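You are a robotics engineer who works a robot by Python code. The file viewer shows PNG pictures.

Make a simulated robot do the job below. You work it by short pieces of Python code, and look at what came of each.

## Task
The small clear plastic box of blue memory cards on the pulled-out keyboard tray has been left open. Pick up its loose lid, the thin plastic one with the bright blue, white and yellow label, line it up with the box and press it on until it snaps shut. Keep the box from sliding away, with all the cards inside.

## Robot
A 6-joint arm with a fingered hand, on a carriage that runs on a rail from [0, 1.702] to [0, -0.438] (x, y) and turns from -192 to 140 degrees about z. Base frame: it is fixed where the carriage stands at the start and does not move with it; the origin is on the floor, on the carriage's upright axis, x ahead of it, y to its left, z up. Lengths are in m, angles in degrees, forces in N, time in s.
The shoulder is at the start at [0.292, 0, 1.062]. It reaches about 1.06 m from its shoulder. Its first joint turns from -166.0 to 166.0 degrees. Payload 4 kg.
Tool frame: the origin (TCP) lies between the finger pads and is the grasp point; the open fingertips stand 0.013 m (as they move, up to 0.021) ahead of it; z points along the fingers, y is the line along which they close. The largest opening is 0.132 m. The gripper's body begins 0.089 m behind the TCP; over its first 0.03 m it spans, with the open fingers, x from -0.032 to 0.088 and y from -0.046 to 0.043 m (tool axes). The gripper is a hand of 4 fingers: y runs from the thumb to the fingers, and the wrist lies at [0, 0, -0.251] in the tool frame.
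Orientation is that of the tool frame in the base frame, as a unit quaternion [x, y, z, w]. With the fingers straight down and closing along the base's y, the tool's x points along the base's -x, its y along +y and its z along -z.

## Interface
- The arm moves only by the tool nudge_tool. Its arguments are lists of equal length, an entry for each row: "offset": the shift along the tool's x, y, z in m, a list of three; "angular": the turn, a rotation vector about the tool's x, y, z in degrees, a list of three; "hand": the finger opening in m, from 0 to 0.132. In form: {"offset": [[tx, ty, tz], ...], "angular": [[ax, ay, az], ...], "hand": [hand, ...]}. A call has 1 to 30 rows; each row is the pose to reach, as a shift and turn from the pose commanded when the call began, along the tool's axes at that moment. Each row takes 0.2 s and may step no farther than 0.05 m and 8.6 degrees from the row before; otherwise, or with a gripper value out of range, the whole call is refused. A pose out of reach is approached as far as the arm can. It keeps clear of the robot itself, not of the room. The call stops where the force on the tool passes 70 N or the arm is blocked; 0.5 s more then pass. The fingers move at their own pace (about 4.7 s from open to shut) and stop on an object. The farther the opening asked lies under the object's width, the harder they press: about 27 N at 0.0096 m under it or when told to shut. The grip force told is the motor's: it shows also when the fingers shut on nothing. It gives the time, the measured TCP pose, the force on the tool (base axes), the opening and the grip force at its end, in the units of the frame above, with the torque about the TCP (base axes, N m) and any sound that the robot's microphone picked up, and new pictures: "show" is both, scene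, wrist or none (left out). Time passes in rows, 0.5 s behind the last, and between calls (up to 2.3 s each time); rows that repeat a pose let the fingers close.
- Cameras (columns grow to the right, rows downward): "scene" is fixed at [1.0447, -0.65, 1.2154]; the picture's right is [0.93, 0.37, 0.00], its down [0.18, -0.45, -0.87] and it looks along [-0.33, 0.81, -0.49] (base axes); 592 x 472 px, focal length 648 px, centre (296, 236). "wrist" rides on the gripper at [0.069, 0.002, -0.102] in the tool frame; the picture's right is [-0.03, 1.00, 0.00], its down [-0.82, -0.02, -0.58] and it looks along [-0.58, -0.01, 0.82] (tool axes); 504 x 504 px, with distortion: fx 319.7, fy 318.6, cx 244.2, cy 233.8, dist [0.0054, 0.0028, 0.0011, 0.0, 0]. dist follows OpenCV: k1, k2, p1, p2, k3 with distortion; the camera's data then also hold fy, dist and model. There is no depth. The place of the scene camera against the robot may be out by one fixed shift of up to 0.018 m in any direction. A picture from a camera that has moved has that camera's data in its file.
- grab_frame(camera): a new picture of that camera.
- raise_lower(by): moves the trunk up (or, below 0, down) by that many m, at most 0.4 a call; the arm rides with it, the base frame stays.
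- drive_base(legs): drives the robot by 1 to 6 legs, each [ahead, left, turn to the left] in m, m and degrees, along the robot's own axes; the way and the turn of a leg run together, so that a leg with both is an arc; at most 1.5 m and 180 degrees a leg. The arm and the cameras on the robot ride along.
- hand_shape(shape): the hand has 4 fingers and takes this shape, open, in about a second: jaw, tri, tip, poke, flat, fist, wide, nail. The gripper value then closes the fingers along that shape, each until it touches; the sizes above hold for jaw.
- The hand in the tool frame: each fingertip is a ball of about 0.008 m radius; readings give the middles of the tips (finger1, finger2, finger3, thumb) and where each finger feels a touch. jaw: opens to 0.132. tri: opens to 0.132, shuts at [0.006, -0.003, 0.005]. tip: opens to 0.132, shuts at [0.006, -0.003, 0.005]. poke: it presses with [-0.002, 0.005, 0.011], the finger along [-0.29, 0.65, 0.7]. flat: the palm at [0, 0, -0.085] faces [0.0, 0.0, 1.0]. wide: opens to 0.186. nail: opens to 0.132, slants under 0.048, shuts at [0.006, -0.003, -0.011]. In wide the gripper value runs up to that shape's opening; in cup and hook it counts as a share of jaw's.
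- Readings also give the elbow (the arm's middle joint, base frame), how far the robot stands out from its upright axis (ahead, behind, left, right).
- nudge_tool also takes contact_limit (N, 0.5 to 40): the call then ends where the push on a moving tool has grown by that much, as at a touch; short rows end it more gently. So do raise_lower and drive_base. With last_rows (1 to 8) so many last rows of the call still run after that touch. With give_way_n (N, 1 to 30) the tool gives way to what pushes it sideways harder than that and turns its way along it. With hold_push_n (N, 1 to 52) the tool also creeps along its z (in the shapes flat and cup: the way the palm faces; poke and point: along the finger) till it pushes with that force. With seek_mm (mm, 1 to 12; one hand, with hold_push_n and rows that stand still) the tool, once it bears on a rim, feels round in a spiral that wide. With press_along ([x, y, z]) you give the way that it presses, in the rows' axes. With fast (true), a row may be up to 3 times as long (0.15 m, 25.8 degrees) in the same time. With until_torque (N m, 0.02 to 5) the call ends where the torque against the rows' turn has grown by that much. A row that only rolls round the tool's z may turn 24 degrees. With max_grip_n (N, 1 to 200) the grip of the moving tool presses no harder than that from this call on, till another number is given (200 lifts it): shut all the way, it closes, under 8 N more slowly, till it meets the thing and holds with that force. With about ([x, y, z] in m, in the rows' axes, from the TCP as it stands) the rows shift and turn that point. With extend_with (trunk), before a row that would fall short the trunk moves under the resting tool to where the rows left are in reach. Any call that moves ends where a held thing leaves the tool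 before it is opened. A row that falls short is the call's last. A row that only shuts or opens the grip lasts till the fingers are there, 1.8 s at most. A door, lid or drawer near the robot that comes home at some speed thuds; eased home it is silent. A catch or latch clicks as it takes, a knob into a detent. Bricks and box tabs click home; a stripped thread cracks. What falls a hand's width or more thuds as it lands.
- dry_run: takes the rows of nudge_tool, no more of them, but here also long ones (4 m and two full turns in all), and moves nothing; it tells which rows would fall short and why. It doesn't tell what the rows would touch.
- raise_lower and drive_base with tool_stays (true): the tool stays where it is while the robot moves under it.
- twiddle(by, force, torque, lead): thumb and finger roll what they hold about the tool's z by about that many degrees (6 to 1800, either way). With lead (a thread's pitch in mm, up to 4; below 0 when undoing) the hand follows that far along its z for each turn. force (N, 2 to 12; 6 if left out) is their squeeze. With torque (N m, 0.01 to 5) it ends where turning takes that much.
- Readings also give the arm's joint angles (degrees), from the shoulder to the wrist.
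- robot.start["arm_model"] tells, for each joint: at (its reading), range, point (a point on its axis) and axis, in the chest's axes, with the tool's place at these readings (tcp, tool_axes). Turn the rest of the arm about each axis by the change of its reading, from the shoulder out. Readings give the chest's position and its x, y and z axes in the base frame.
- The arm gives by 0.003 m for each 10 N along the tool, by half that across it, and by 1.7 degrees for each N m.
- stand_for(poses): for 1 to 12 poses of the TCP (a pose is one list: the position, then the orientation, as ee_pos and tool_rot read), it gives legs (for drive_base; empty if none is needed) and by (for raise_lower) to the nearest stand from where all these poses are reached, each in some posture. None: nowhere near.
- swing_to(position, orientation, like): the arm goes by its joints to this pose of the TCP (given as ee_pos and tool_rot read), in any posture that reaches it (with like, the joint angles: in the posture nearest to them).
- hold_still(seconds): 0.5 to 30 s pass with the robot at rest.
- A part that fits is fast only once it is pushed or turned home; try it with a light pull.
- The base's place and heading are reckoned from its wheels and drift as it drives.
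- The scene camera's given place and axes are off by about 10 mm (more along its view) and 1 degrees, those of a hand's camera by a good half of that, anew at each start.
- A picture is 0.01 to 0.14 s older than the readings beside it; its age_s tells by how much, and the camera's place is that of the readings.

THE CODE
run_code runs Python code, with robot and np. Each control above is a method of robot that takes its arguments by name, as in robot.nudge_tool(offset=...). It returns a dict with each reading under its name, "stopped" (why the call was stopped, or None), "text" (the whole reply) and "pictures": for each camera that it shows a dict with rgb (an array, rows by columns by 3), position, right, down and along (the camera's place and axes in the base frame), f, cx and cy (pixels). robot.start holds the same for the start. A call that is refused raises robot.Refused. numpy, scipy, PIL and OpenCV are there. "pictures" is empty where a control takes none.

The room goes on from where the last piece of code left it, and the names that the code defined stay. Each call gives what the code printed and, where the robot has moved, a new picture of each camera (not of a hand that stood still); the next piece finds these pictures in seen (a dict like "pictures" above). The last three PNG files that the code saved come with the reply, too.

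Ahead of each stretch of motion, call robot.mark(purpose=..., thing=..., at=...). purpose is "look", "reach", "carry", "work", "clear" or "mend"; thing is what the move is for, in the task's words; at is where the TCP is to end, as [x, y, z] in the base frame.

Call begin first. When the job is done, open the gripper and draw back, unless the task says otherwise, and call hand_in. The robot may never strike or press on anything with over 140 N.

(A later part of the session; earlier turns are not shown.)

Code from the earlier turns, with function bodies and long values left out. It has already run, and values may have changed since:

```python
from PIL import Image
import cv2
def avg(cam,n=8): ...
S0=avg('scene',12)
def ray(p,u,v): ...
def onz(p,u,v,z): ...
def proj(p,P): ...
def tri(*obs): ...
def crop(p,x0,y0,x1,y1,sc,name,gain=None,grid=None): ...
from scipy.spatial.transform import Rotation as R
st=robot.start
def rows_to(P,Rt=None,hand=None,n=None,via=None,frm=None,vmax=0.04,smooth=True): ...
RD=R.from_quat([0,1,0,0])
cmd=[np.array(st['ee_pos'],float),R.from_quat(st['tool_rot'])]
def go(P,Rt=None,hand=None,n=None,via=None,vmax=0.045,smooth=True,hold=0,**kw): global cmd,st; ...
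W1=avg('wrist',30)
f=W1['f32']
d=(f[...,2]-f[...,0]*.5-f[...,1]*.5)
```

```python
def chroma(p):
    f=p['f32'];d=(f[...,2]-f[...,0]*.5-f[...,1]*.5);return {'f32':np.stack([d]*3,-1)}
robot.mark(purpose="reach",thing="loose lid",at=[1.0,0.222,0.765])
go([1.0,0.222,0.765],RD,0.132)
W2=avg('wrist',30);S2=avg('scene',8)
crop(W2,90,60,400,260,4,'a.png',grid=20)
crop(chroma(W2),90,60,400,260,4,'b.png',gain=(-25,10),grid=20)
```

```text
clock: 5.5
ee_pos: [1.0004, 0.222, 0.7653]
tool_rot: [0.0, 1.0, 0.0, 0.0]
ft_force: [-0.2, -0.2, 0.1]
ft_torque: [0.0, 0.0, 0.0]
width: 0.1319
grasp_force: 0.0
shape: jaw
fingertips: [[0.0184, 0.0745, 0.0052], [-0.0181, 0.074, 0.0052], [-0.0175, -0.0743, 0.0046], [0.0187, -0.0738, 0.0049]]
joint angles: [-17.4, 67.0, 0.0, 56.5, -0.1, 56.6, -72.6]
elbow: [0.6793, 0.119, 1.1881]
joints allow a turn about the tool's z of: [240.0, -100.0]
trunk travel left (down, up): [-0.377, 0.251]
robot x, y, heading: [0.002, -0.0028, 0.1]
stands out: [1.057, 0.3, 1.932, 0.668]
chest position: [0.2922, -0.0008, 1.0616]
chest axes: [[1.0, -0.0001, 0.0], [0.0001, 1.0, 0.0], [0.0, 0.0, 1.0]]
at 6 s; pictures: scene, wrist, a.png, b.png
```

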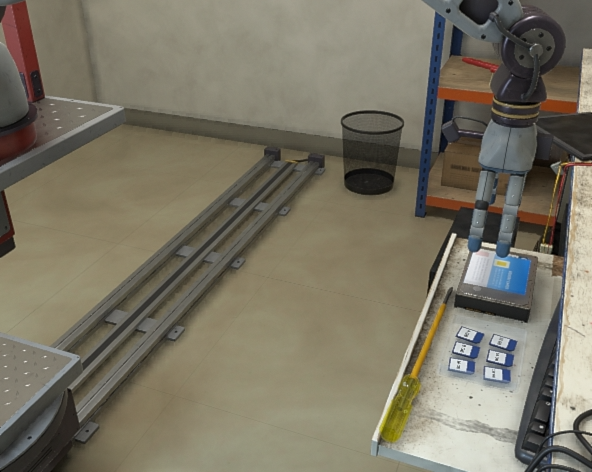

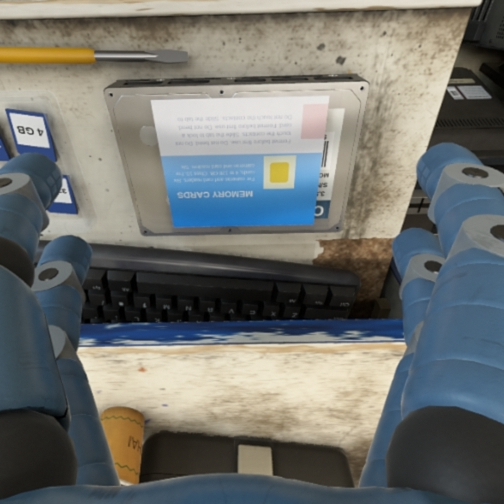

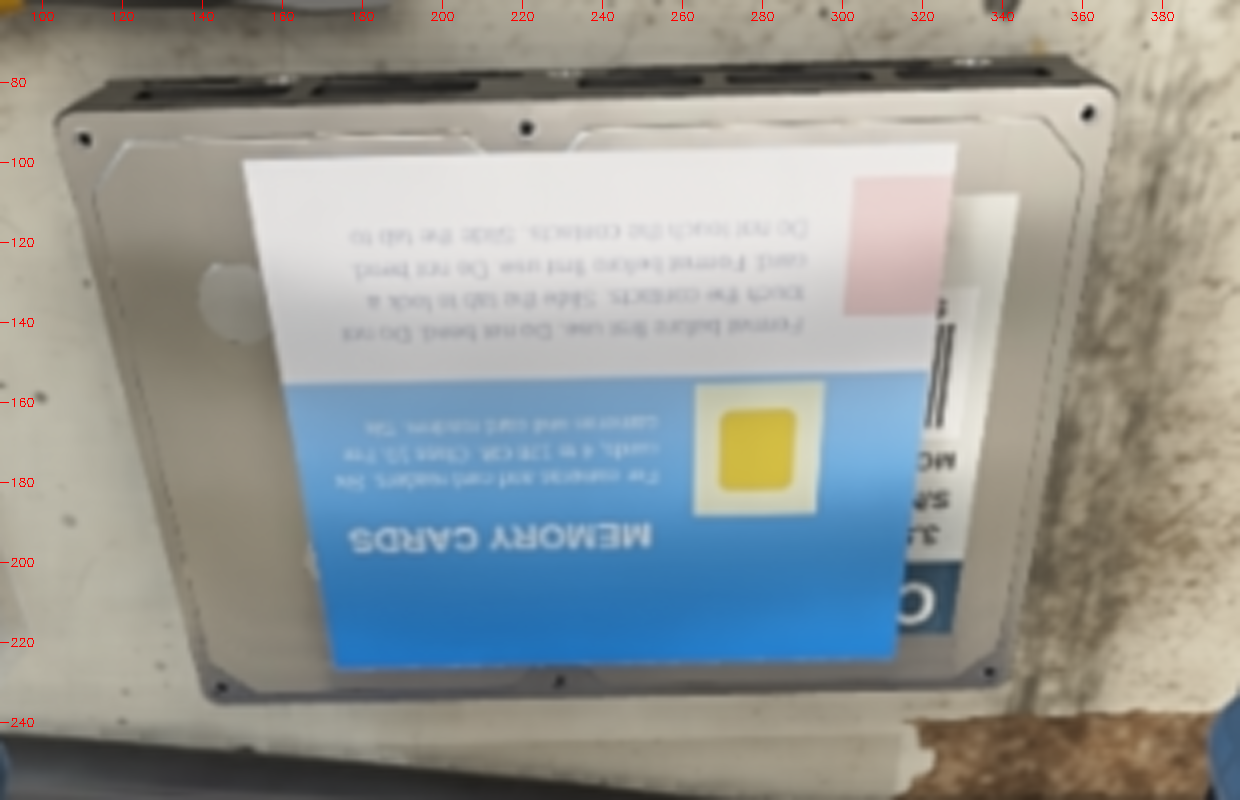

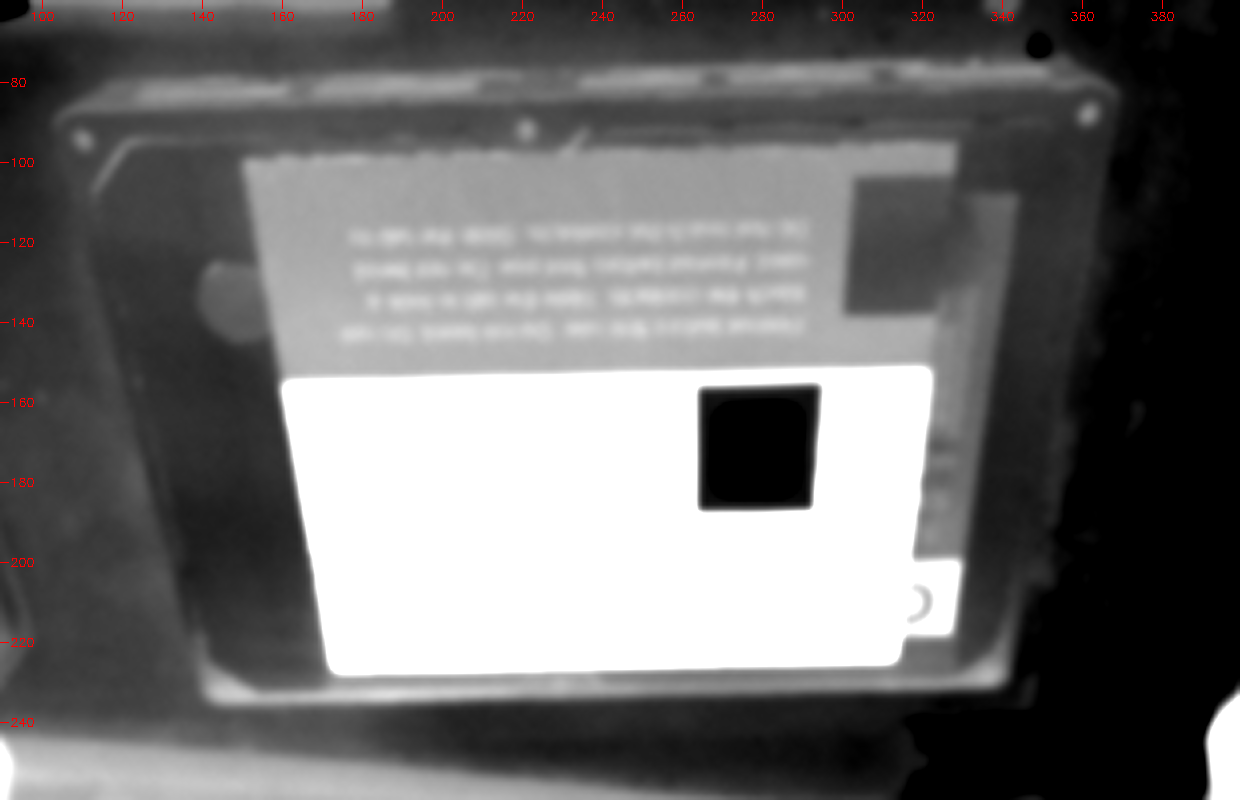

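```python
print('lid corner',tri((W1,447.6,118),(W2,150.2,99.3)))
print('screw',tri((W1,405.2,113.2),(W2,110.7,94)))
print('screw2',tri((W1,371,242.5),(W2,144.8,231.3)))
print('hd bottom',tri((W1,386,97.3),(W2,116.5,79.3)))
crop(W2,140,88,190,128,20,'a.png',grid=5)
crop(W2,155,190,215,240,18,'b.png',grid=5)
crop(W2,0,70,130,260,6,'c.png',grid=10,gain=(100,210))
```

```text
lid corner (array([0.9706, 0.1703, 0.6808]), [np.float64(0.0011061054265534317), np.float64(0.0011061054265536967)])
screw (array([0.9684, 0.1477, 0.6765]), [np.float64(0.0012093516035205985), np.float64(0.001209351603520615)])
screw2 (array([1.0623, 0.1471, 0.6757]), [np.float64(0.0011052715322877199), np.float64(0.0011052715322875599)])
hd bottom (array([0.9646, 0.1443, 0.6532]), [np.float64(0.0011894746770533793), np.float64(0.0011894746770533156)])
at 6 s; pictures: a.png, b.png, c.png
```

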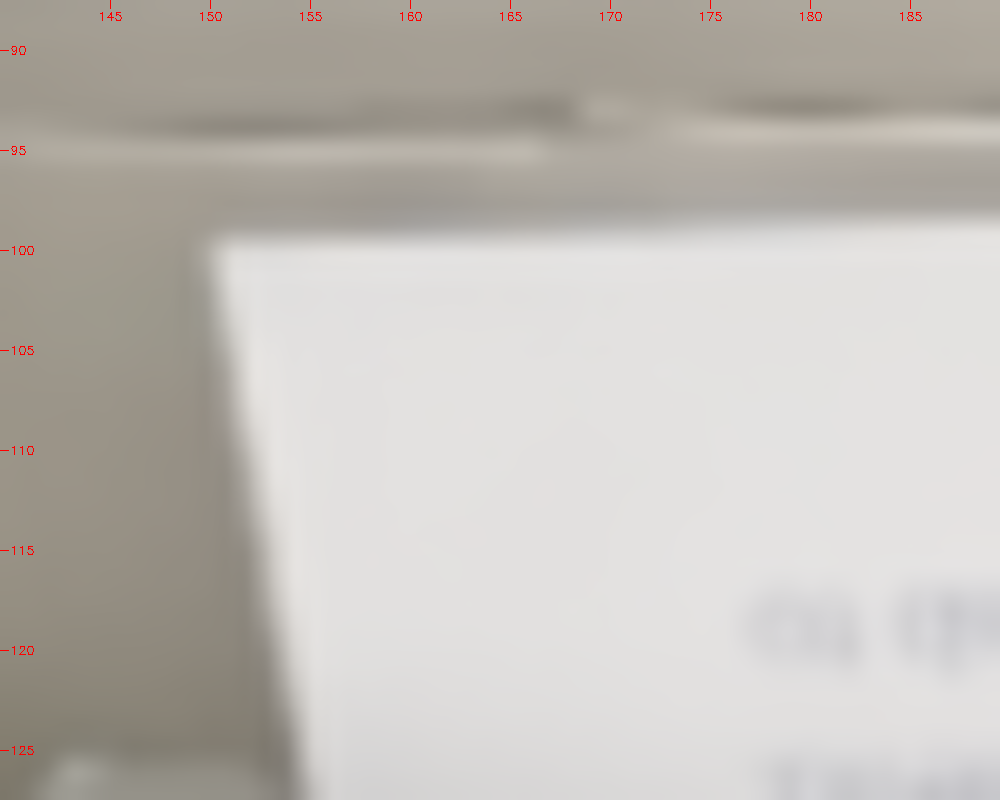

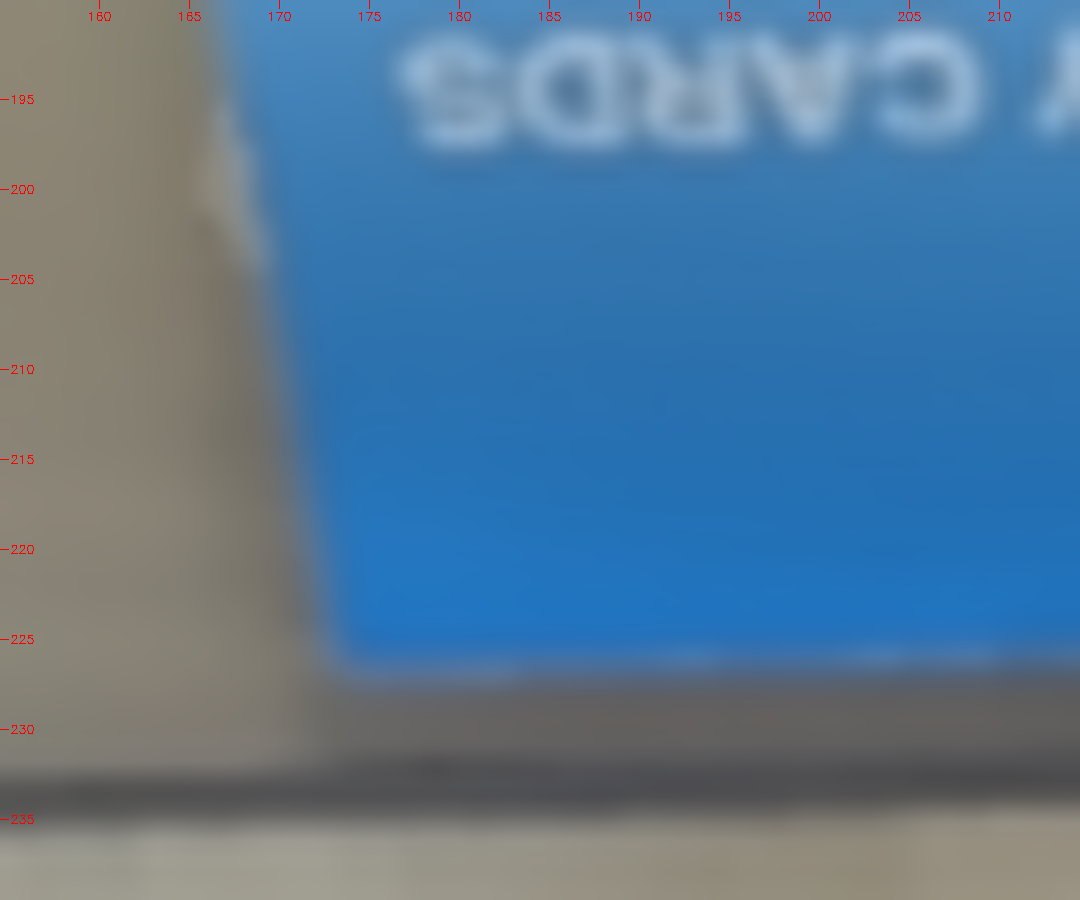

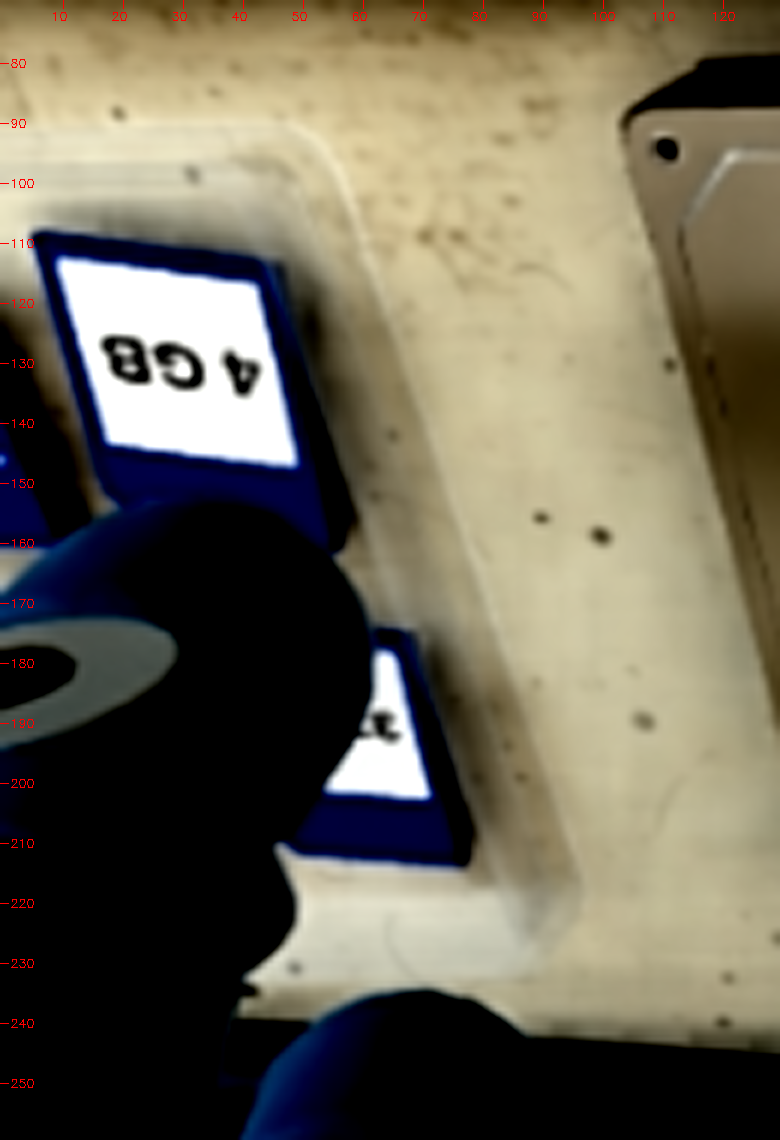

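```python
from scipy.optimize import least_squares
from scipy.ndimage import map_coordinates,gaussian_filter
def spot(p,u,v,r=3):
    g=p['f32'].mean(2);x0,y0=int(round(u)),int(round(v))
    Y,X=np.mgrid[y0-r:y0+r+1,x0-r:x0+r+1];Z=g[Y,X]
    def f(q):return (q[3]+q[5]*(X-u)+q[6]*(Y-v)-q[2]*np.exp(-((X-q[0])**2+(Y-q[1])**2)/(2*q[4]**2))-Z).ravel()
    q=least_squares(f,[u,v,30,Z.max(),1.2,0,0]).x
    return q[0],q[1]
pairs=[((334.3,172),(99.7,158.7)),((326,169.4),(89.7,155.7)),((328,201.3),(106.8,189.7)),((288,106.2),(19.3,88.4)),((295.4,115.5),(31.6,98.5)),((358.3,145),(111.2,130.2)),((334,236.2),(128.8,225.8)),((322.6,242.3),(121,232.5)),((253.5,240.8),(48.6,230.8)),((308.2,156.2),(65,142))]
TP=[]
for a,b in pairs:
    a2=spot(W1,*a,r=2);b2=spot(W2,*b,r=2);TP.append((a2,b2));print(np.round(a2,2),np.round(b2,2),tri((W1,*a2),(W2,*b2)))
S0b=dict(S0);S0b['f32']=S0['f32']
crop(S0,455,272,535,315,14,'a.png',grid=5)
crop(W1,425,100,475,150,18,'b.png',grid=5,gain=(120,255))
crop(W1,398,185,448,235,18,'c.png',grid=5)
```

```text
[334.66 172.27] [ 99.65 158.86] (array([1.0152, 0.1191, 0.6527]), [np.float64(0.0011223067330410072), np.float64(0.0011223067330408173)])
[326.17 169.62] [ 89.7  155.86] (array([1.013 , 0.1127, 0.6527]), [np.float64(0.0011875017415879819), np.float64(0.001187501741587958)])
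[328.06 201.62] [106.98 189.81] (array([1.0397, 0.1174, 0.6525]), [np.float64(0.001094662009912786), np.float64(0.0010946620099127754)])
[287.99 106.25] [19.24 88.47] (array([0.9685, 0.083 , 0.653 ]), [np.float64(0.0011451391746778632), np.float64(0.0011451391746777266)])
[295.41 115.31] [31.52 98.54] (array([0.9744, 0.0881, 0.653 ]), [np.float64(0.0010463063346155164), np.float64(0.001046306334615343)])
[358.36 145.2 ] [111.01 130.43] (array([0.9955, 0.1325, 0.653 ]), [np.float64(0.0010821723595987255), np.float64(0.0010821723595988721)])
[334.14 236.25] [129.69 226.05] (array([1.073 , 0.1266, 0.6521]), [np.float64(0.0011053149368697064), np.float64(0.0011053149368697858)])
[322.72 242.45] [120.89 232.5 ] (array([1.0792, 0.1179, 0.6521]), [np.float64(0.0011158998312846724), np.float64(0.0011158998312843563)])
[253.47 240.92] [ 48.68 230.84] (array([1.0758, 0.0599, 0.6526]), [np.float64(0.001150104391844839), np.float64(0.0011501043918451096)])
[308.22 156.46] [ 65.03 142.1 ] (array([1.0028, 0.099 , 0.6526]), [np.float64(0.001122430151735552), np.float64(0.001122430151735728)])
at 6 s; pictures: a.png, b.png, c.png
```

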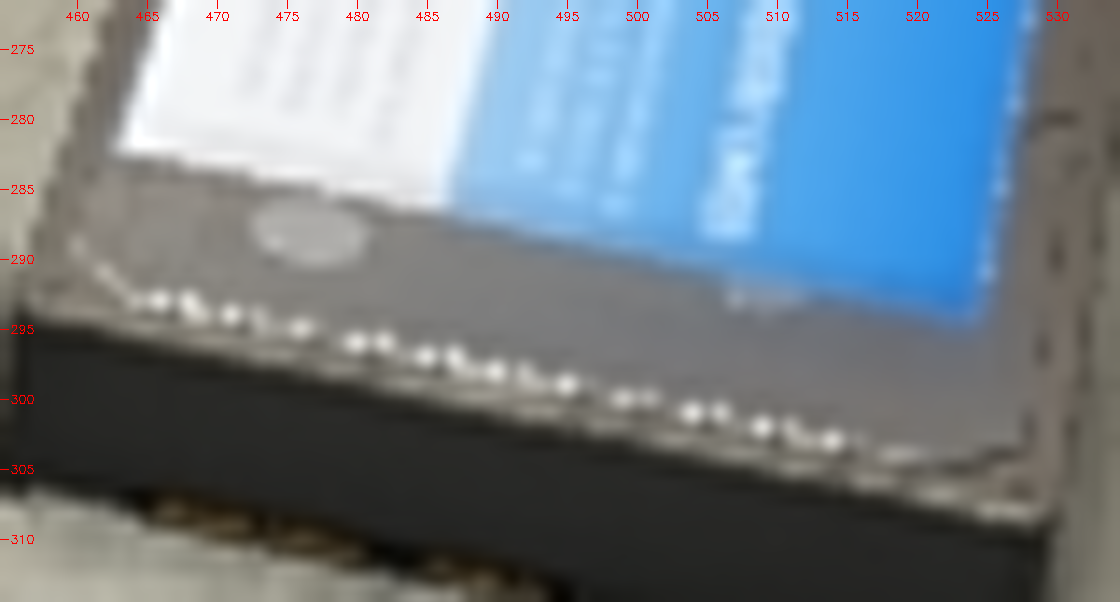

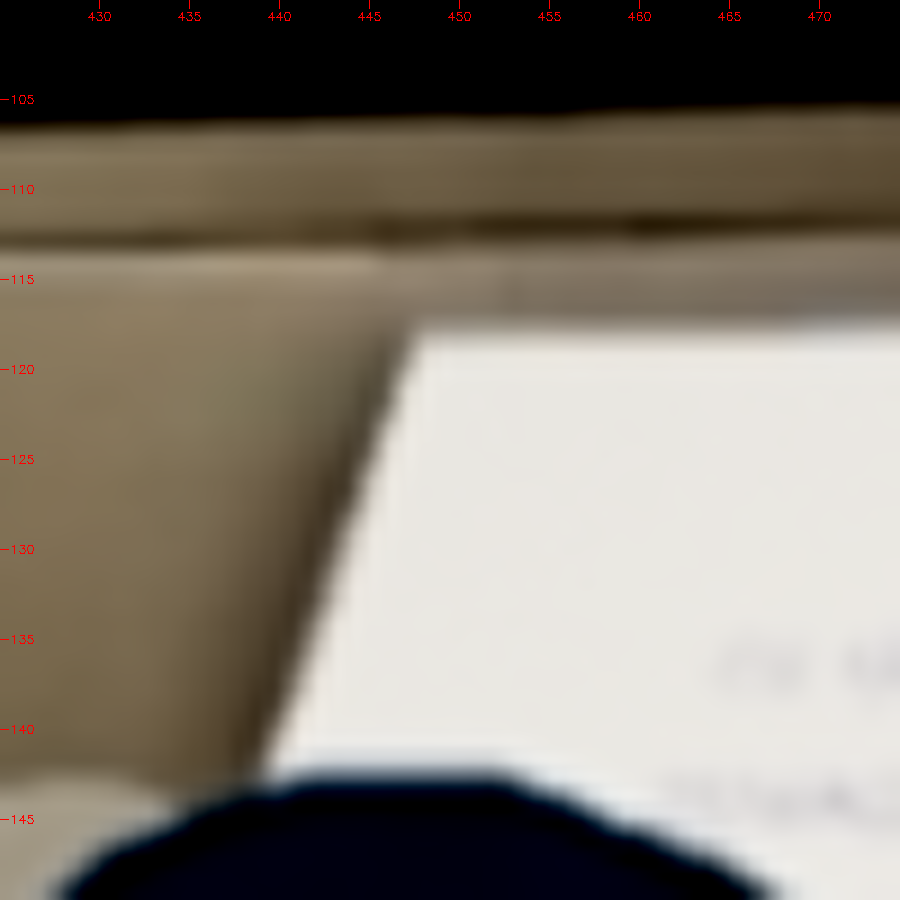

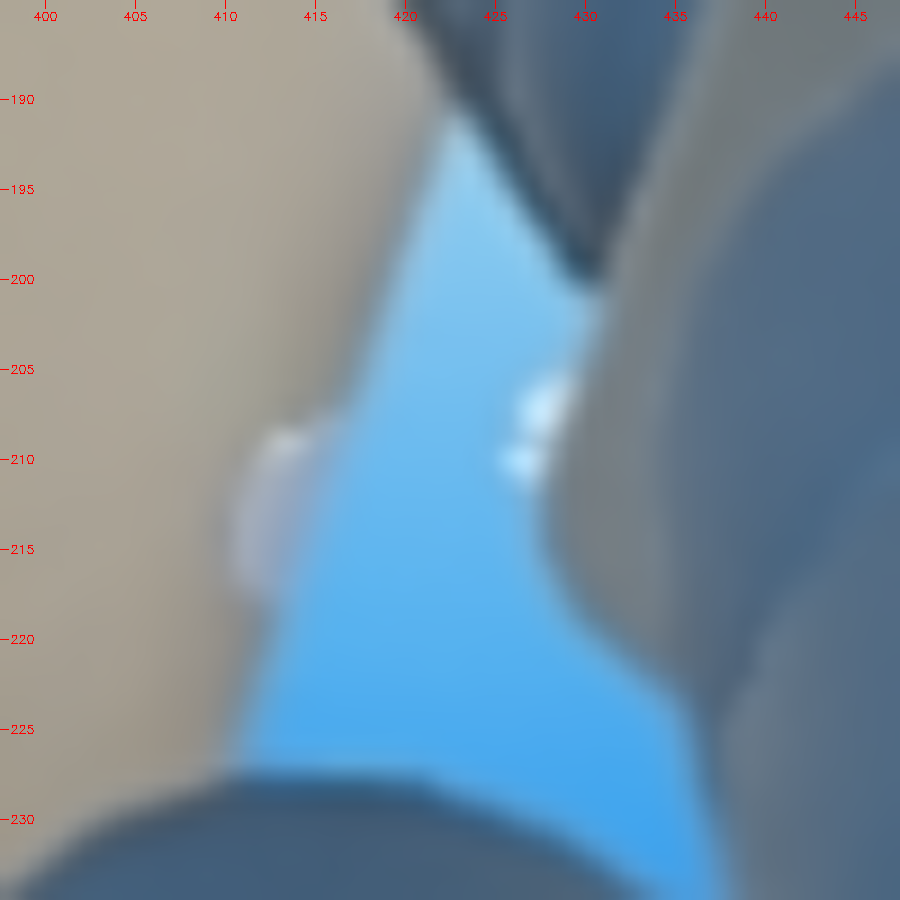

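```python
def corr(p,rv,dt=(0,0,0)):
    # rv: camera-frame rotation correction, dt: camera-frame shift
    M=np.stack([p['right'],p['down'],p['along']],1);U,_,Vt=np.linalg.svd(M);M=U@Vt
    q=dict(p);M2=M@R.from_rotvec(rv).as_matrix()
    q['right'],q['down'],q['along']=M2.T;q['position']=np.array(p['position'])+M@np.array(dt);return q
def res(x):
    a,b=corr(W1,x[:3]),corr(W2,x[:3]);r=[]
    for i,(p,q) in enumerate(TP):
        r+=list((proj(b,onz(a,*p,x[3]))[0]-q)*(0.3 if i==6 else 1)/0.2)
    return np.r_[r,x[:3]/0.01]
o=least_squares(res,[0,0,0,.653]);print(np.degrees(o.x[:3]),o.x[3],o.fun)
rv=o.x[:3];A,B=corr(W1,rv),corr(W2,rv)
print('lid corner',tri((A,447.6,117.8),(B,150.0,99.4)))
print('screw',tri((A,405.2,113.2),(B,110.7,94)))
print('screw2',tri((A,371,242.5),(B,144.8,231.3)))
print('plate',tri((A,418.5,113.7),(B,121.5,95.3)))
print('card',tri((A,274.8,129.7),(B,9,112.2)),tri((A,298,161.3),(B,49,147.2)))
for z in (.681,):
    L=np.array([onz(B,u,v,z) for u,v in [(150,99.4),(328.7,95),(313.3,224),(173,226.8)]]);print(L,L.mean(0),np.linalg.norm(L-np.roll(L,1,0),axis=1))
def ortho(p,z,x0,x1,y0,y1,res=0.00015,ch=None):
    xs=np.arange(x0,x1,res);ys=np.arange(y0,y1,res);X,Y=np.meshgrid(xs,ys,indexing='ij')
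    uv=proj(p,np.stack([X.ravel(),Y.ravel(),np.full(X.size,z)],1)).astype(np.float32)
    f=(p['f32'] if ch is None else ch['f32']).astype(np.float32)
    return cv2.remap(f,uv[:,0].reshape(X.shape),uv[:,1].reshape(X.shape),cv2.INTER_CUBIC)
def oshow(p,z,x0,x1,y0,y1,name,gain=(0,255),res=0.00015,ch=None):
    a=ortho(p,z,x0,x1,y0,y1,res,ch);a=np.clip((a-gain[0])/(gain[1]-gain[0])*255,0,255).astype(np.uint8).copy()
    for x in np.arange(np.ceil(x0*100),x1*100):
        Y=int((x/100-x0)/res);cv2.line(a,(0,Y),(10,Y),(255,0,0));cv2.putText(a,'%.2f'%(x/100),(12,Y+4),0,.4,(255,0,0))
    for y in np.arange(np.ceil(y0*100),y1*100):
        X=int((y/100-y0)/res);cv2.line(a,(X,0),(X,10),(255,0,0));cv2.putText(a,'%.2f'%(y/100),(X-14,22),0,.4,(255,0,0))
    Image.fromarray(a).save(name);return a
oshow(A,.668,.95,1.08,-.02,.12,'a.png',gain=(-25,3),ch=chroma(W1))
g=W2['f32'].mean(2);hp=g-gaussian_filter(g,3)
oshow(B,.681,.95,1.08,.13,.30,'b.png',gain=(-8,8),ch={'f32':np.stack([hp]*3,-1)})
g=W1['f32'].mean(2);hp=g-gaussian_filter(g,3)
oshow(A,.668,.95,1.08,-.02,.12,'c.png',gain=(-6,6),ch={'f32':np.stack([hp]*3,-1)});
```

```text
[-0.4001  0.2588 -0.7428] 0.6534044960864008 [ 0.0154  0.0388 -0.2053  0.9577 -0.5934 -0.0601  0.7402  0.1839  0.1952
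 -1.5357  0.2941 -0.7667 -0.3326  0.1592 -0.8695  0.775   1.4476  1.3393
 -1.01   -0.1355 -0.6983  0.4517 -1.2964]
lid corner (array([0.9715, 0.1701, 0.681 ]), [np.float64(0.00011213958745099164), np.float64(0.00011213958745128149)])
screw (array([0.9696, 0.1475, 0.6768]), [np.float64(7.243691463531324e-05), np.float64(7.243691463525742e-05)])
screw2 (array([1.0635, 0.1484, 0.6767]), [np.float64(5.251479639521359e-05), np.float64(5.251479639503551e-05)])
plate (array([0.9696, 0.1542, 0.6788]), [np.float64(0.0001606360568415274), np.float64(0.00016063605684131047)])
card (array([0.9835, 0.0744, 0.6596]), [np.float64(0.00022756836053645907), np.float64(0.00022756836053661032)]) (array([1.0057, 0.0912, 0.6598]), [np.float64(0.00015335346328921773), np.float64(0.00015335346328949437)])
[[0.9716 0.1701 0.681 ]
 [0.9704 0.2678 0.681 ]
 [1.0552 0.2692 0.681 ]
 [1.0567 0.1707 0.681 ]] [1.0135 0.2194 0.681 ] [0.0851 0.0977 0.0849 0.0985]
at 6 s; pictures: a.png, b.png, c.png
```

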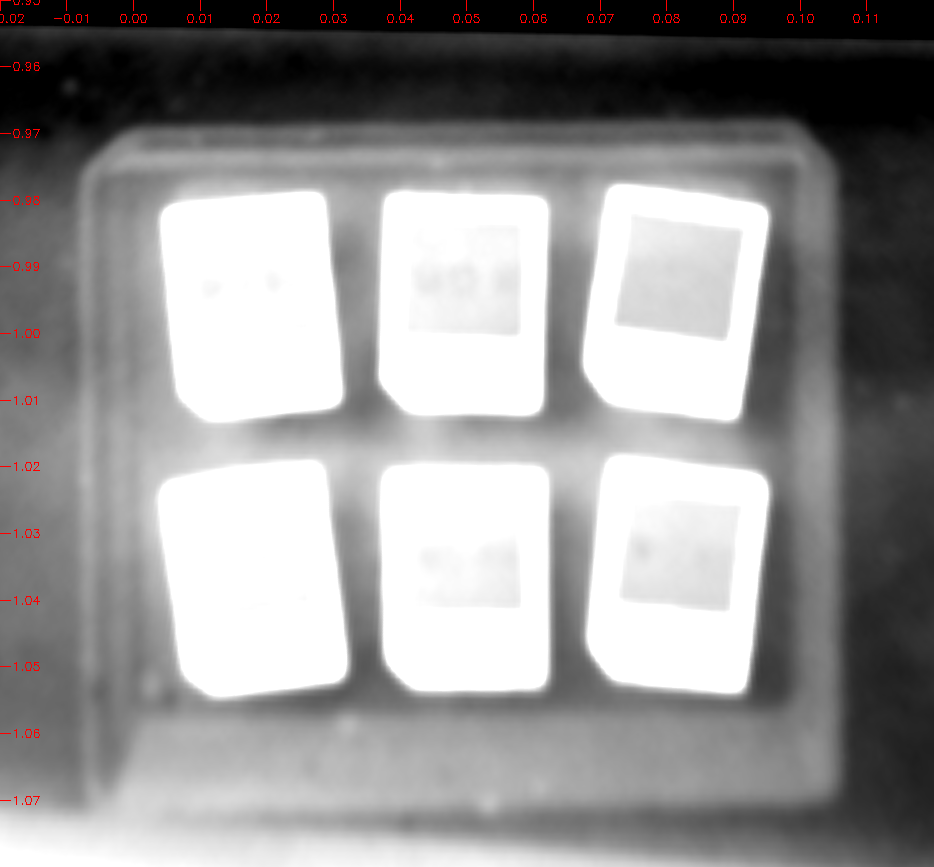

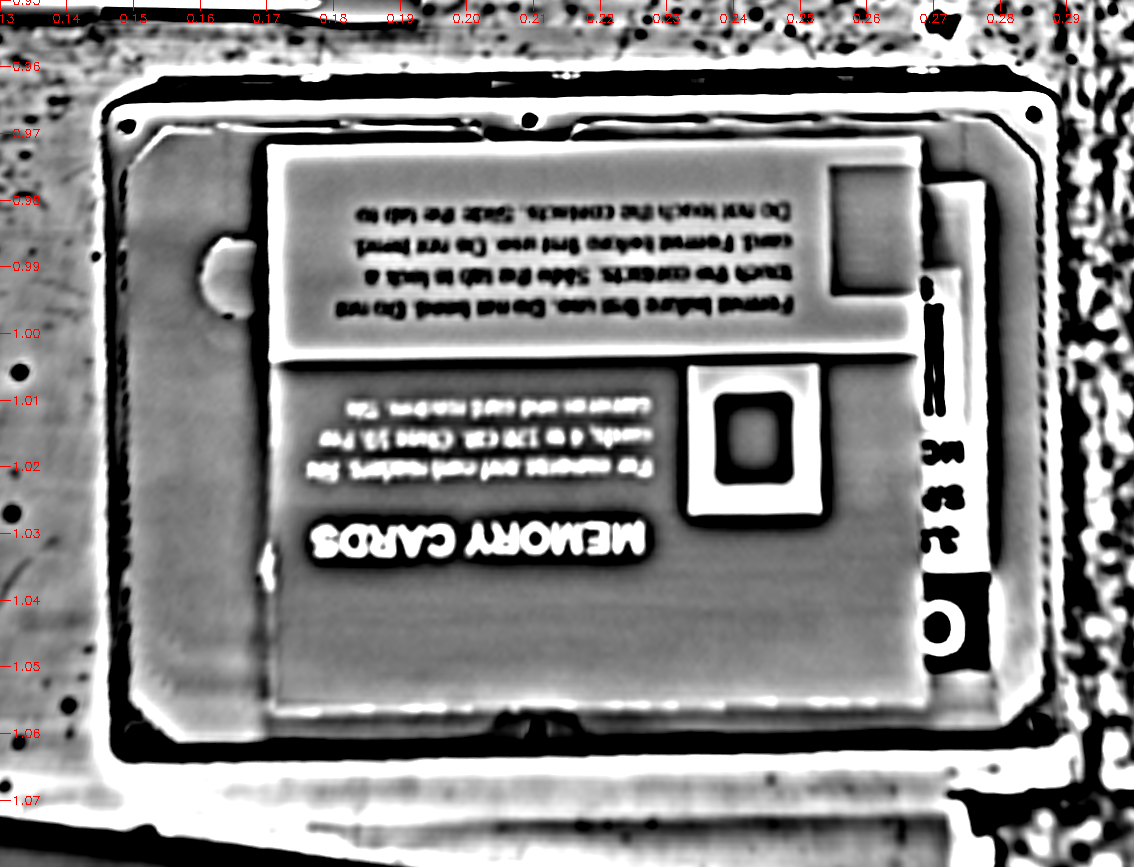

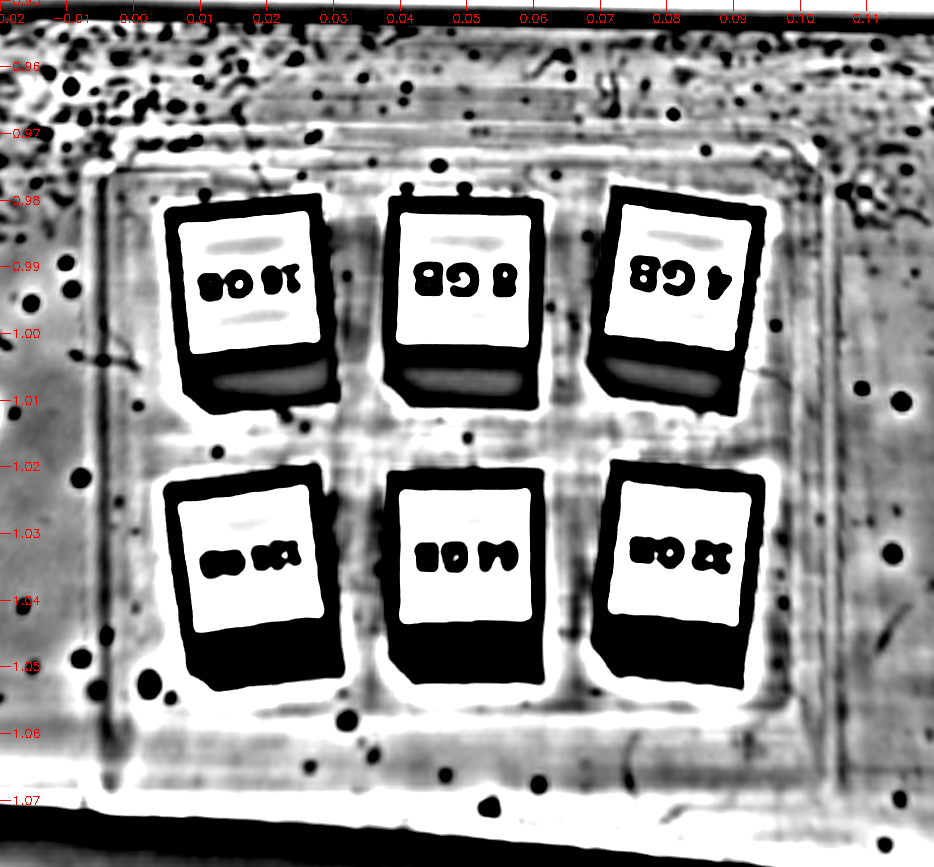

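```python
oshow(B,.681,.95,1.08,.13,.30,'a.png',gain=(90,190),res=.00013)
oshow(B,.681,.95,1.08,.13,.30,'b.png',gain=(-24,-8),ch=chroma(W2),res=.00013)
oshow(A,.681,.95,1.08,.12,.22,'c.png',gain=(130,200),res=.00013);
```

```text
at 6 s; pictures: a.png, b.png, c.png
```

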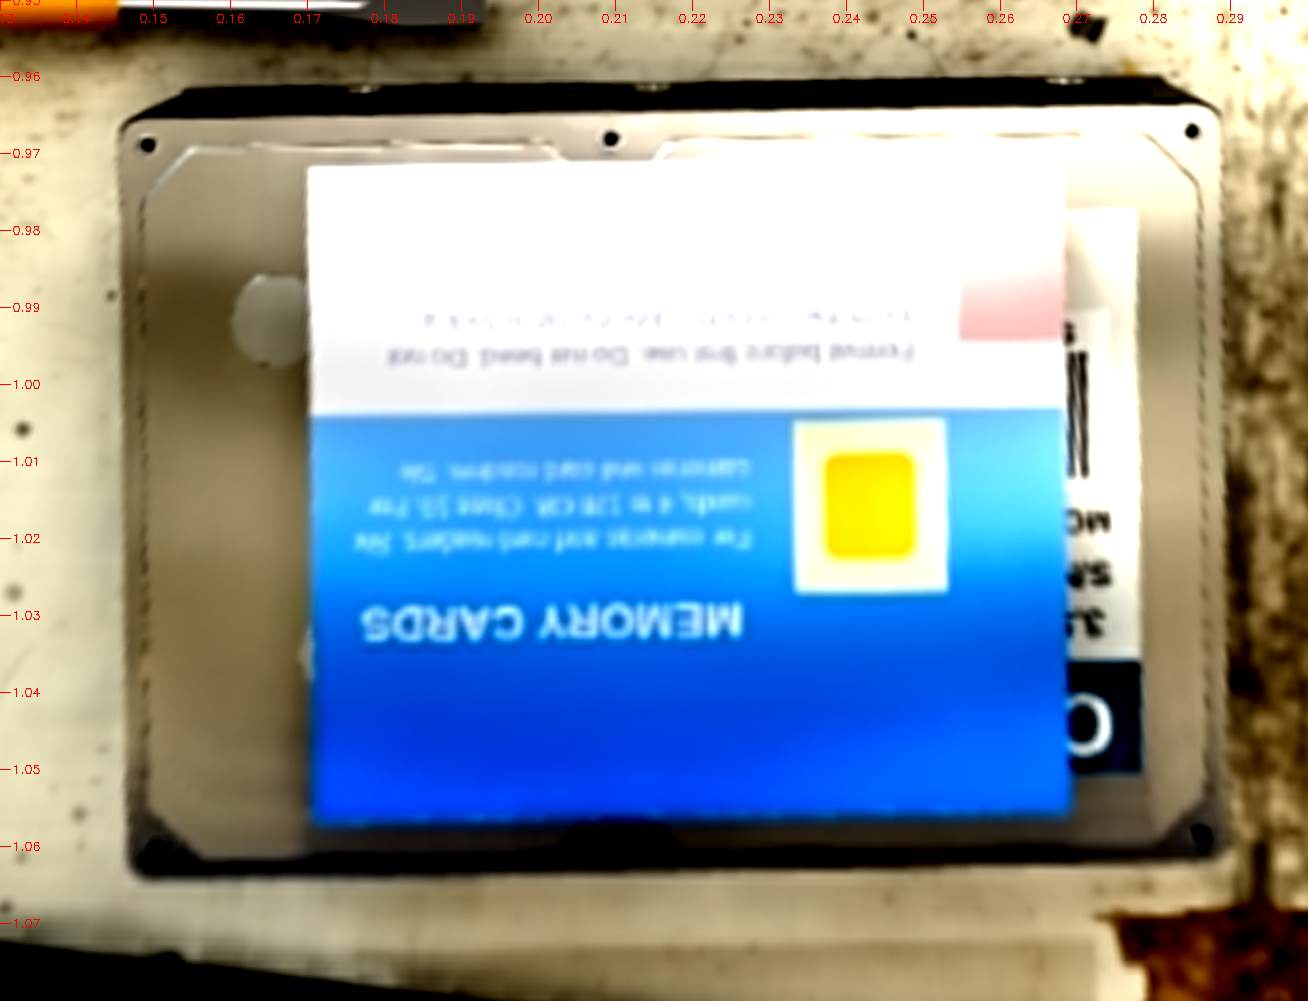

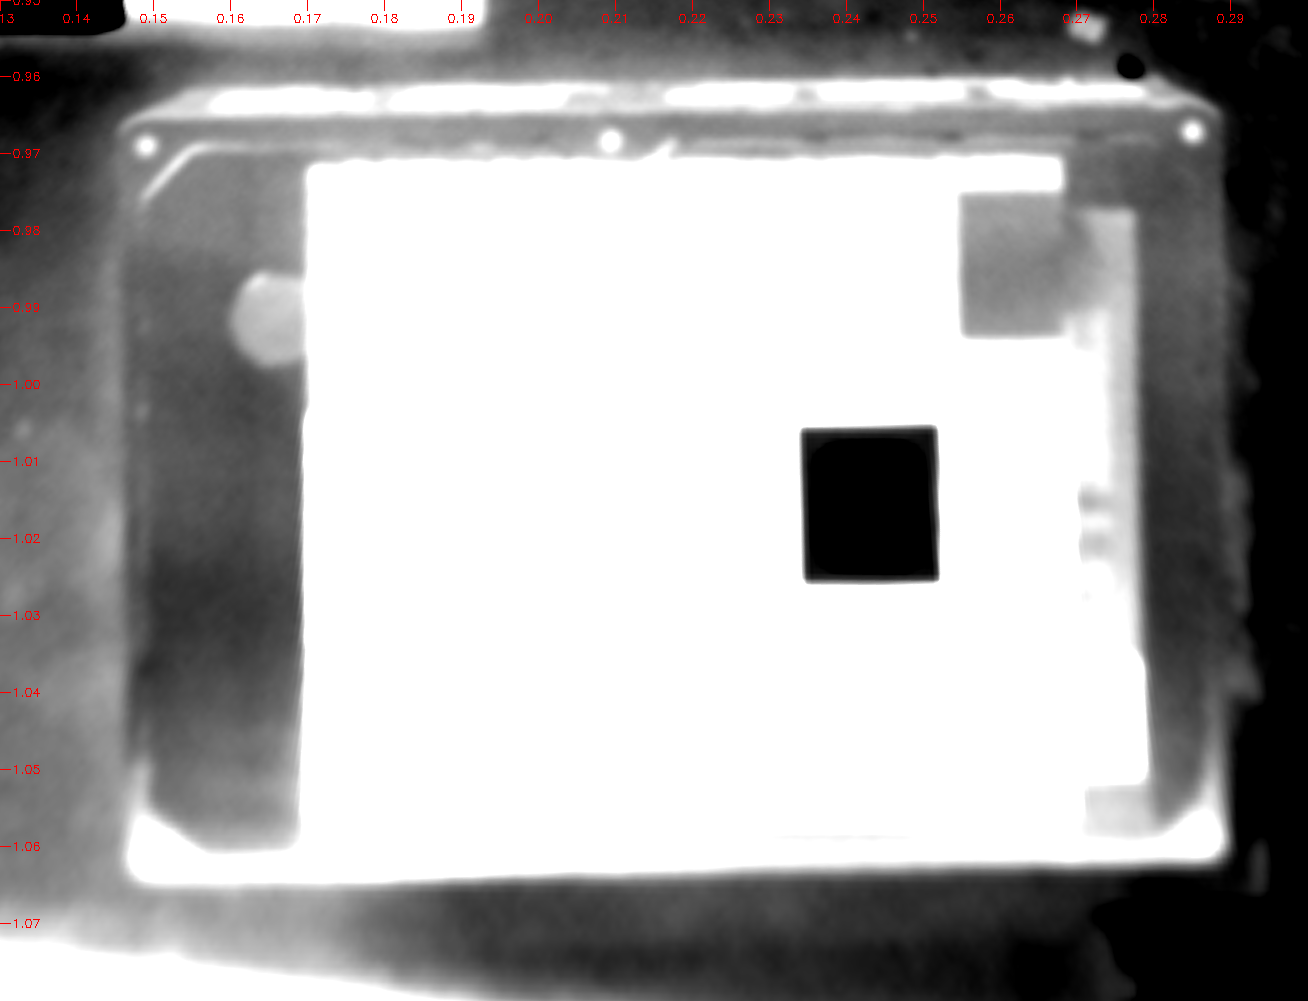

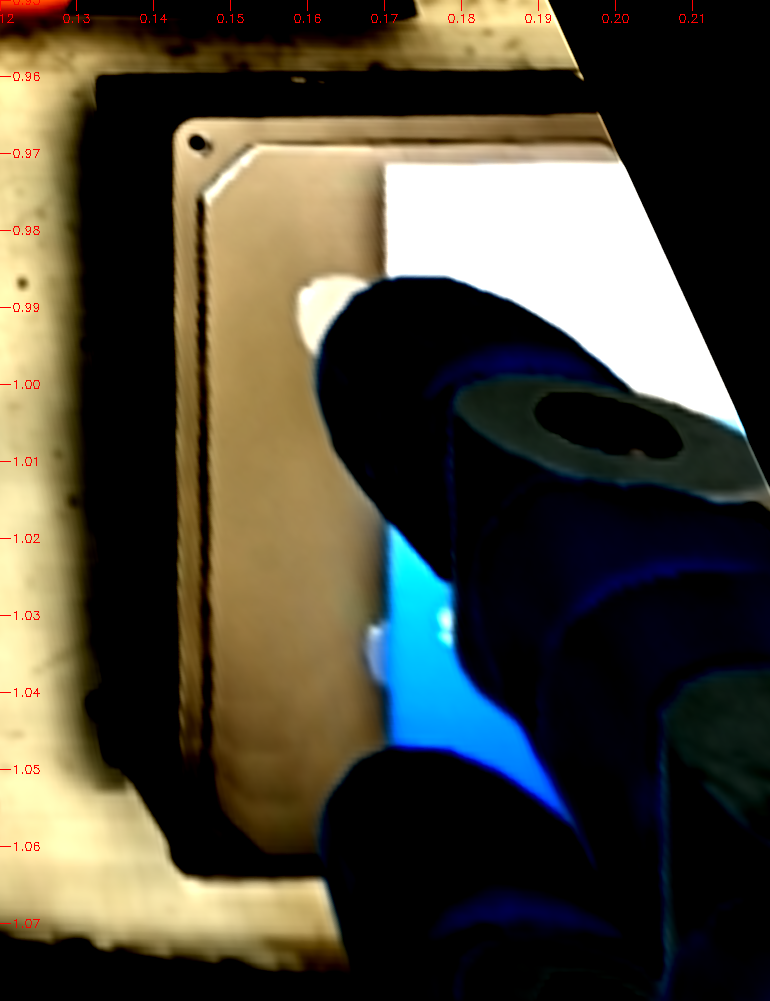

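```python
def tipsW(s):
    return np.array(s['ee_pos'])+R.from_quat(s['tool_rot']).apply(np.array(s['fingertips']))
def ballpts(p,c,r=0.008,n=60):
    d=c-np.array(p['position']);D=np.linalg.norm(d);d=d/D
    a=np.cross(d,[1,0,0.1]);a/=np.linalg.norm(a);b=np.cross(d,a);t=np.linspace(0,2*np.pi,n)
    rr=r*np.sqrt(1-(r/D)**2);cc=c-d*r*r/D
    return proj(p,cc+rr*(np.outer(np.cos(t),a)+np.outer(np.sin(t),b)))
def overlay(p,box,sc,name,polys,gain=None,grid=20,ch=None):
    a=crop(p if ch is None else ch,*box,sc,name,gain=gain,grid=grid)
    for q,col in polys:
        cv2.polylines(a,[np.round((np.array(q)-box[:2]+.5)*sc*16).astype(np.int32)],True,col,1,cv2.LINE_AA,4)
    Image.fromarray(a).save(name)
st2=st
overlay(B,(0,120,140,320),5,'a.png',[(ballpts(B,c),(255,0,0)) for c in tipsW(st)],grid=10)
overlay(B,(364,120,504,320),5,'b.png',[(ballpts(B,c),(255,0,0)) for c in tipsW(st)],grid=10)
overlay(S2,(440,150,550,280),8,'c.png',[(ballpts(S2,c),(255,0,0)) for c in tipsW(st)],grid=10)
```

```text
at 6 s; pictures: a.png, b.png, c.png
```

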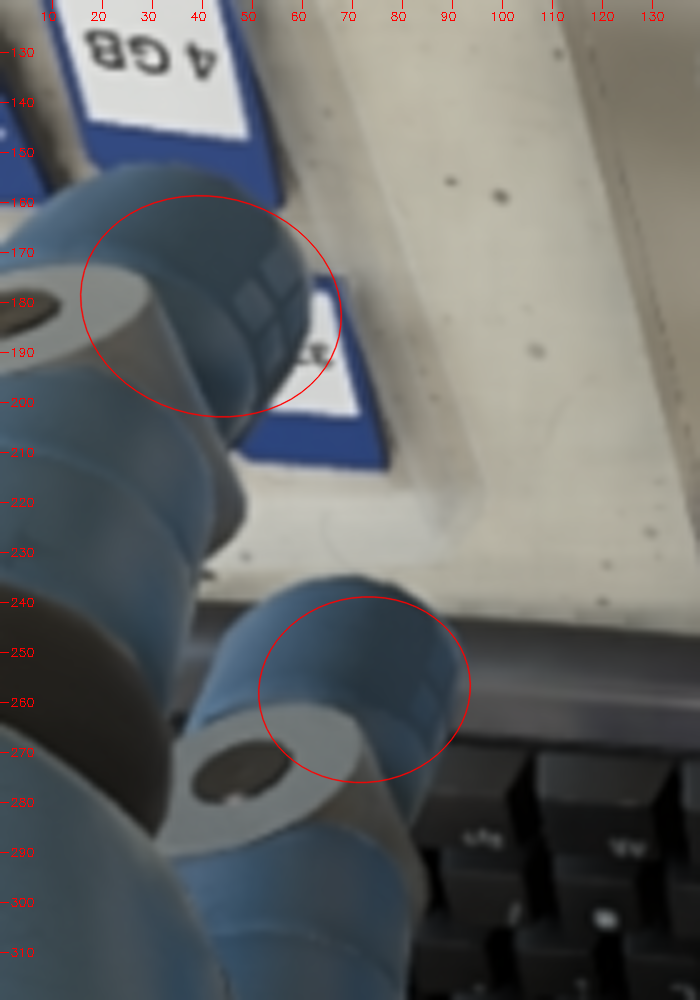

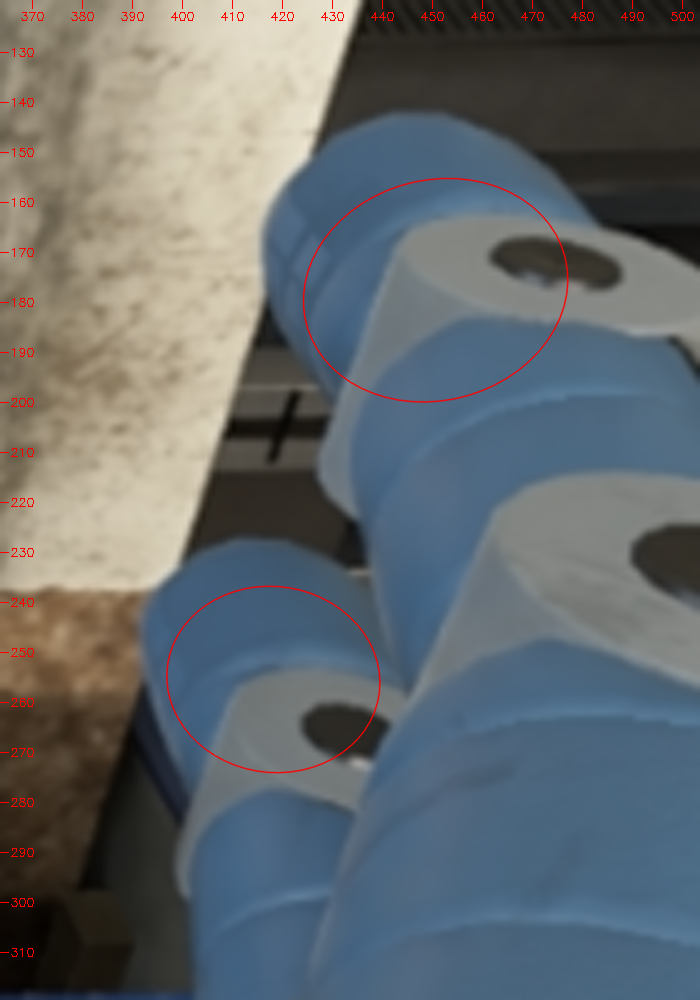

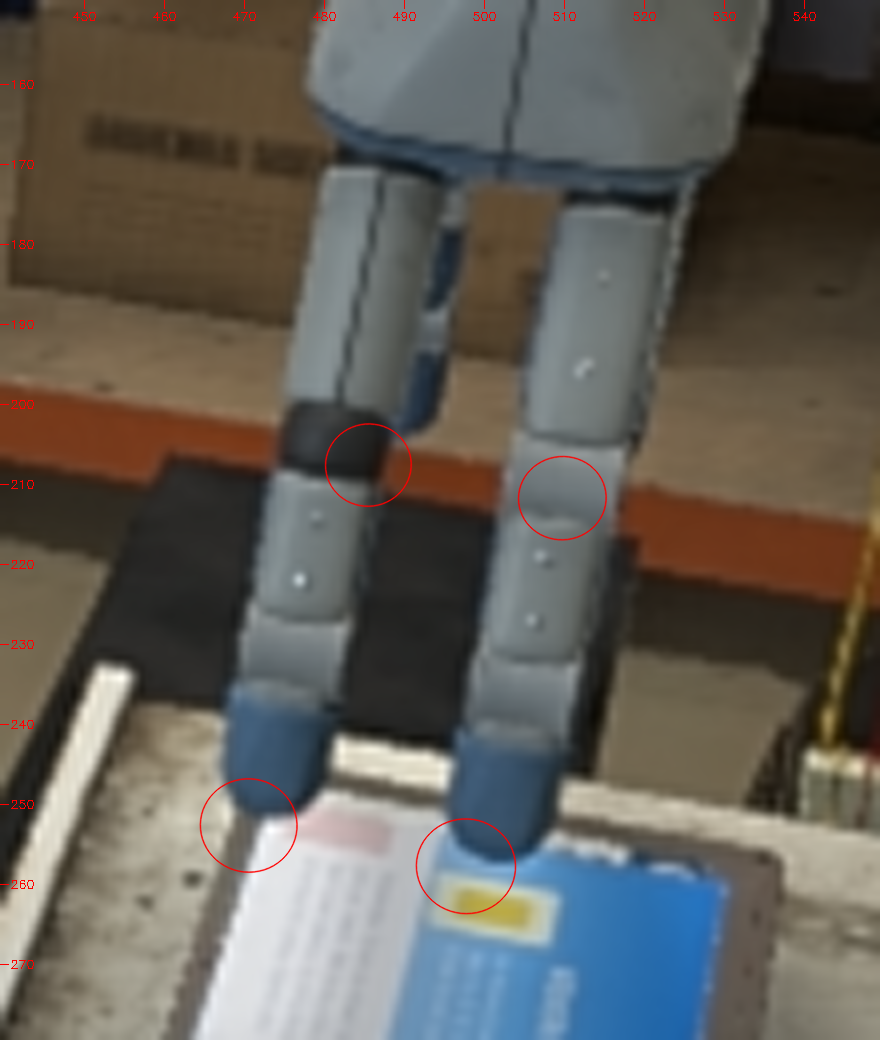

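```python
cont={3:[(27,152.7),(35,152.5),(43,154.2),(50,158),(56,163.5),(60.5,171),(61.7,179),(60.5,186)],
2:[(64,235.3),(71,234.6),(78,236),(85,240.5),(90,246.5),(91.6,253),(91,260)],
0:[(452,142.2),(444,142.3),(436,144.5),(428,149),(421,155.5),(417,162),(416.2,169),(417,177)],
1:[(422,228),(414,227.3),(407,228.5),(400,232.3),(394.5,238),(392,244),(392.3,251)]}
T2=tipsW(st2)
def tipres(p,T,cont,rad):
    r=[]
    for k,pts in cont.items():
        for u,v in pts:
            o,d=ray(p,u,v);w=T[k]-o;r.append(np.linalg.norm(w-d*(w@d))-rad)
    return np.array(r)
def res(x):
    a,b=corr(W1,x[:3],x[3:6]),corr(W2,x[:3],x[3:6]);r=[]
    for i,(p,q) in enumerate(TP):
        r+=list((proj(b,onz(a,*p,x[6]))[0]-q)*(0.3 if i==6 else 1)/0.2)
    return np.r_[r,tipres(b,T2,cont,x[7])/0.0004,x[:3]/0.01,x[3:6]/0.005,(x[7]-.008)/.001]
o=least_squares(res,[0,0,0,0,0,0,.653,.008],x_scale=.01);x=o.x;print(np.degrees(x[:3]),x[3:],np.round(o.fun,1))
print(np.sqrt(np.diag(np.linalg.inv(o.jac.T@o.jac))))
CAL=x.copy()
def C(p):return corr(p,CAL[:3],CAL[3:6])
A,B=C(W1),C(W2);print(B['position']-W2['position'])
P,_=tri((A,447.6,117.8),(B,150.0,99.4));print(P)
print('plate',tri((A,418.5,113.7),(B,121.5,95.3)))
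L=np.array([onz(B,u,v,P[2]) for u,v in [(150,99.4),(328.7,95),(313.3,224),(173,226.8)]]);print(L,L.mean(0),np.linalg.norm(L-np.roll(L,1,0),axis=1))
overlay(B,(0,120,504,320),3,'a.png',[(ballpts(B,c,x[7]),(255,0,0)) for c in T2],grid=20)
```

```text
[-0.3709  0.2827 -0.7088] [0.0025 0.0014 0.0024 0.6522 0.0097] [ 0.1  0.7 -0.2  1.6 -0.6  0.6  0.7  0.8  0.1 -0.9  0.5 -0.2 -0.3  0.3
 -1.   1.4  1.1  1.9 -1.1  0.5 -3.9 -3.  -2.  -1.5 -1.1 -0.7 -0.7 -0.5
 -3.8 -2.1 -0.6  0.6  1.9  2.2  2.4  1.7  2.3  2.4  2.2  1.9  1.5 -0.
 -1.2  2.3  2.1  1.8  0.9 -0.1 -1.3 -3.1 -0.6  0.5 -1.2  0.5  0.3  0.5
  1.7]
[0.0016 0.0012 0.0004 0.0002 0.0004 0.0006 0.0006 0.0003]
[ 0.0026  0.0025 -0.0011]
[0.974  0.1727 0.6799]
plate (array([0.9721, 0.1568, 0.6777]), [np.float64(0.0001265704585322018), np.float64(0.00012657045853241443)])
[[0.9741 0.1727 0.6799]
 [0.9729 0.2704 0.6799]
 [1.0577 0.2717 0.6799]
 [1.0591 0.1733 0.6799]] [1.0159 0.222  0.6799] [0.0851 0.0977 0.0848 0.0985]
at 6 s; pictures: a.png
```

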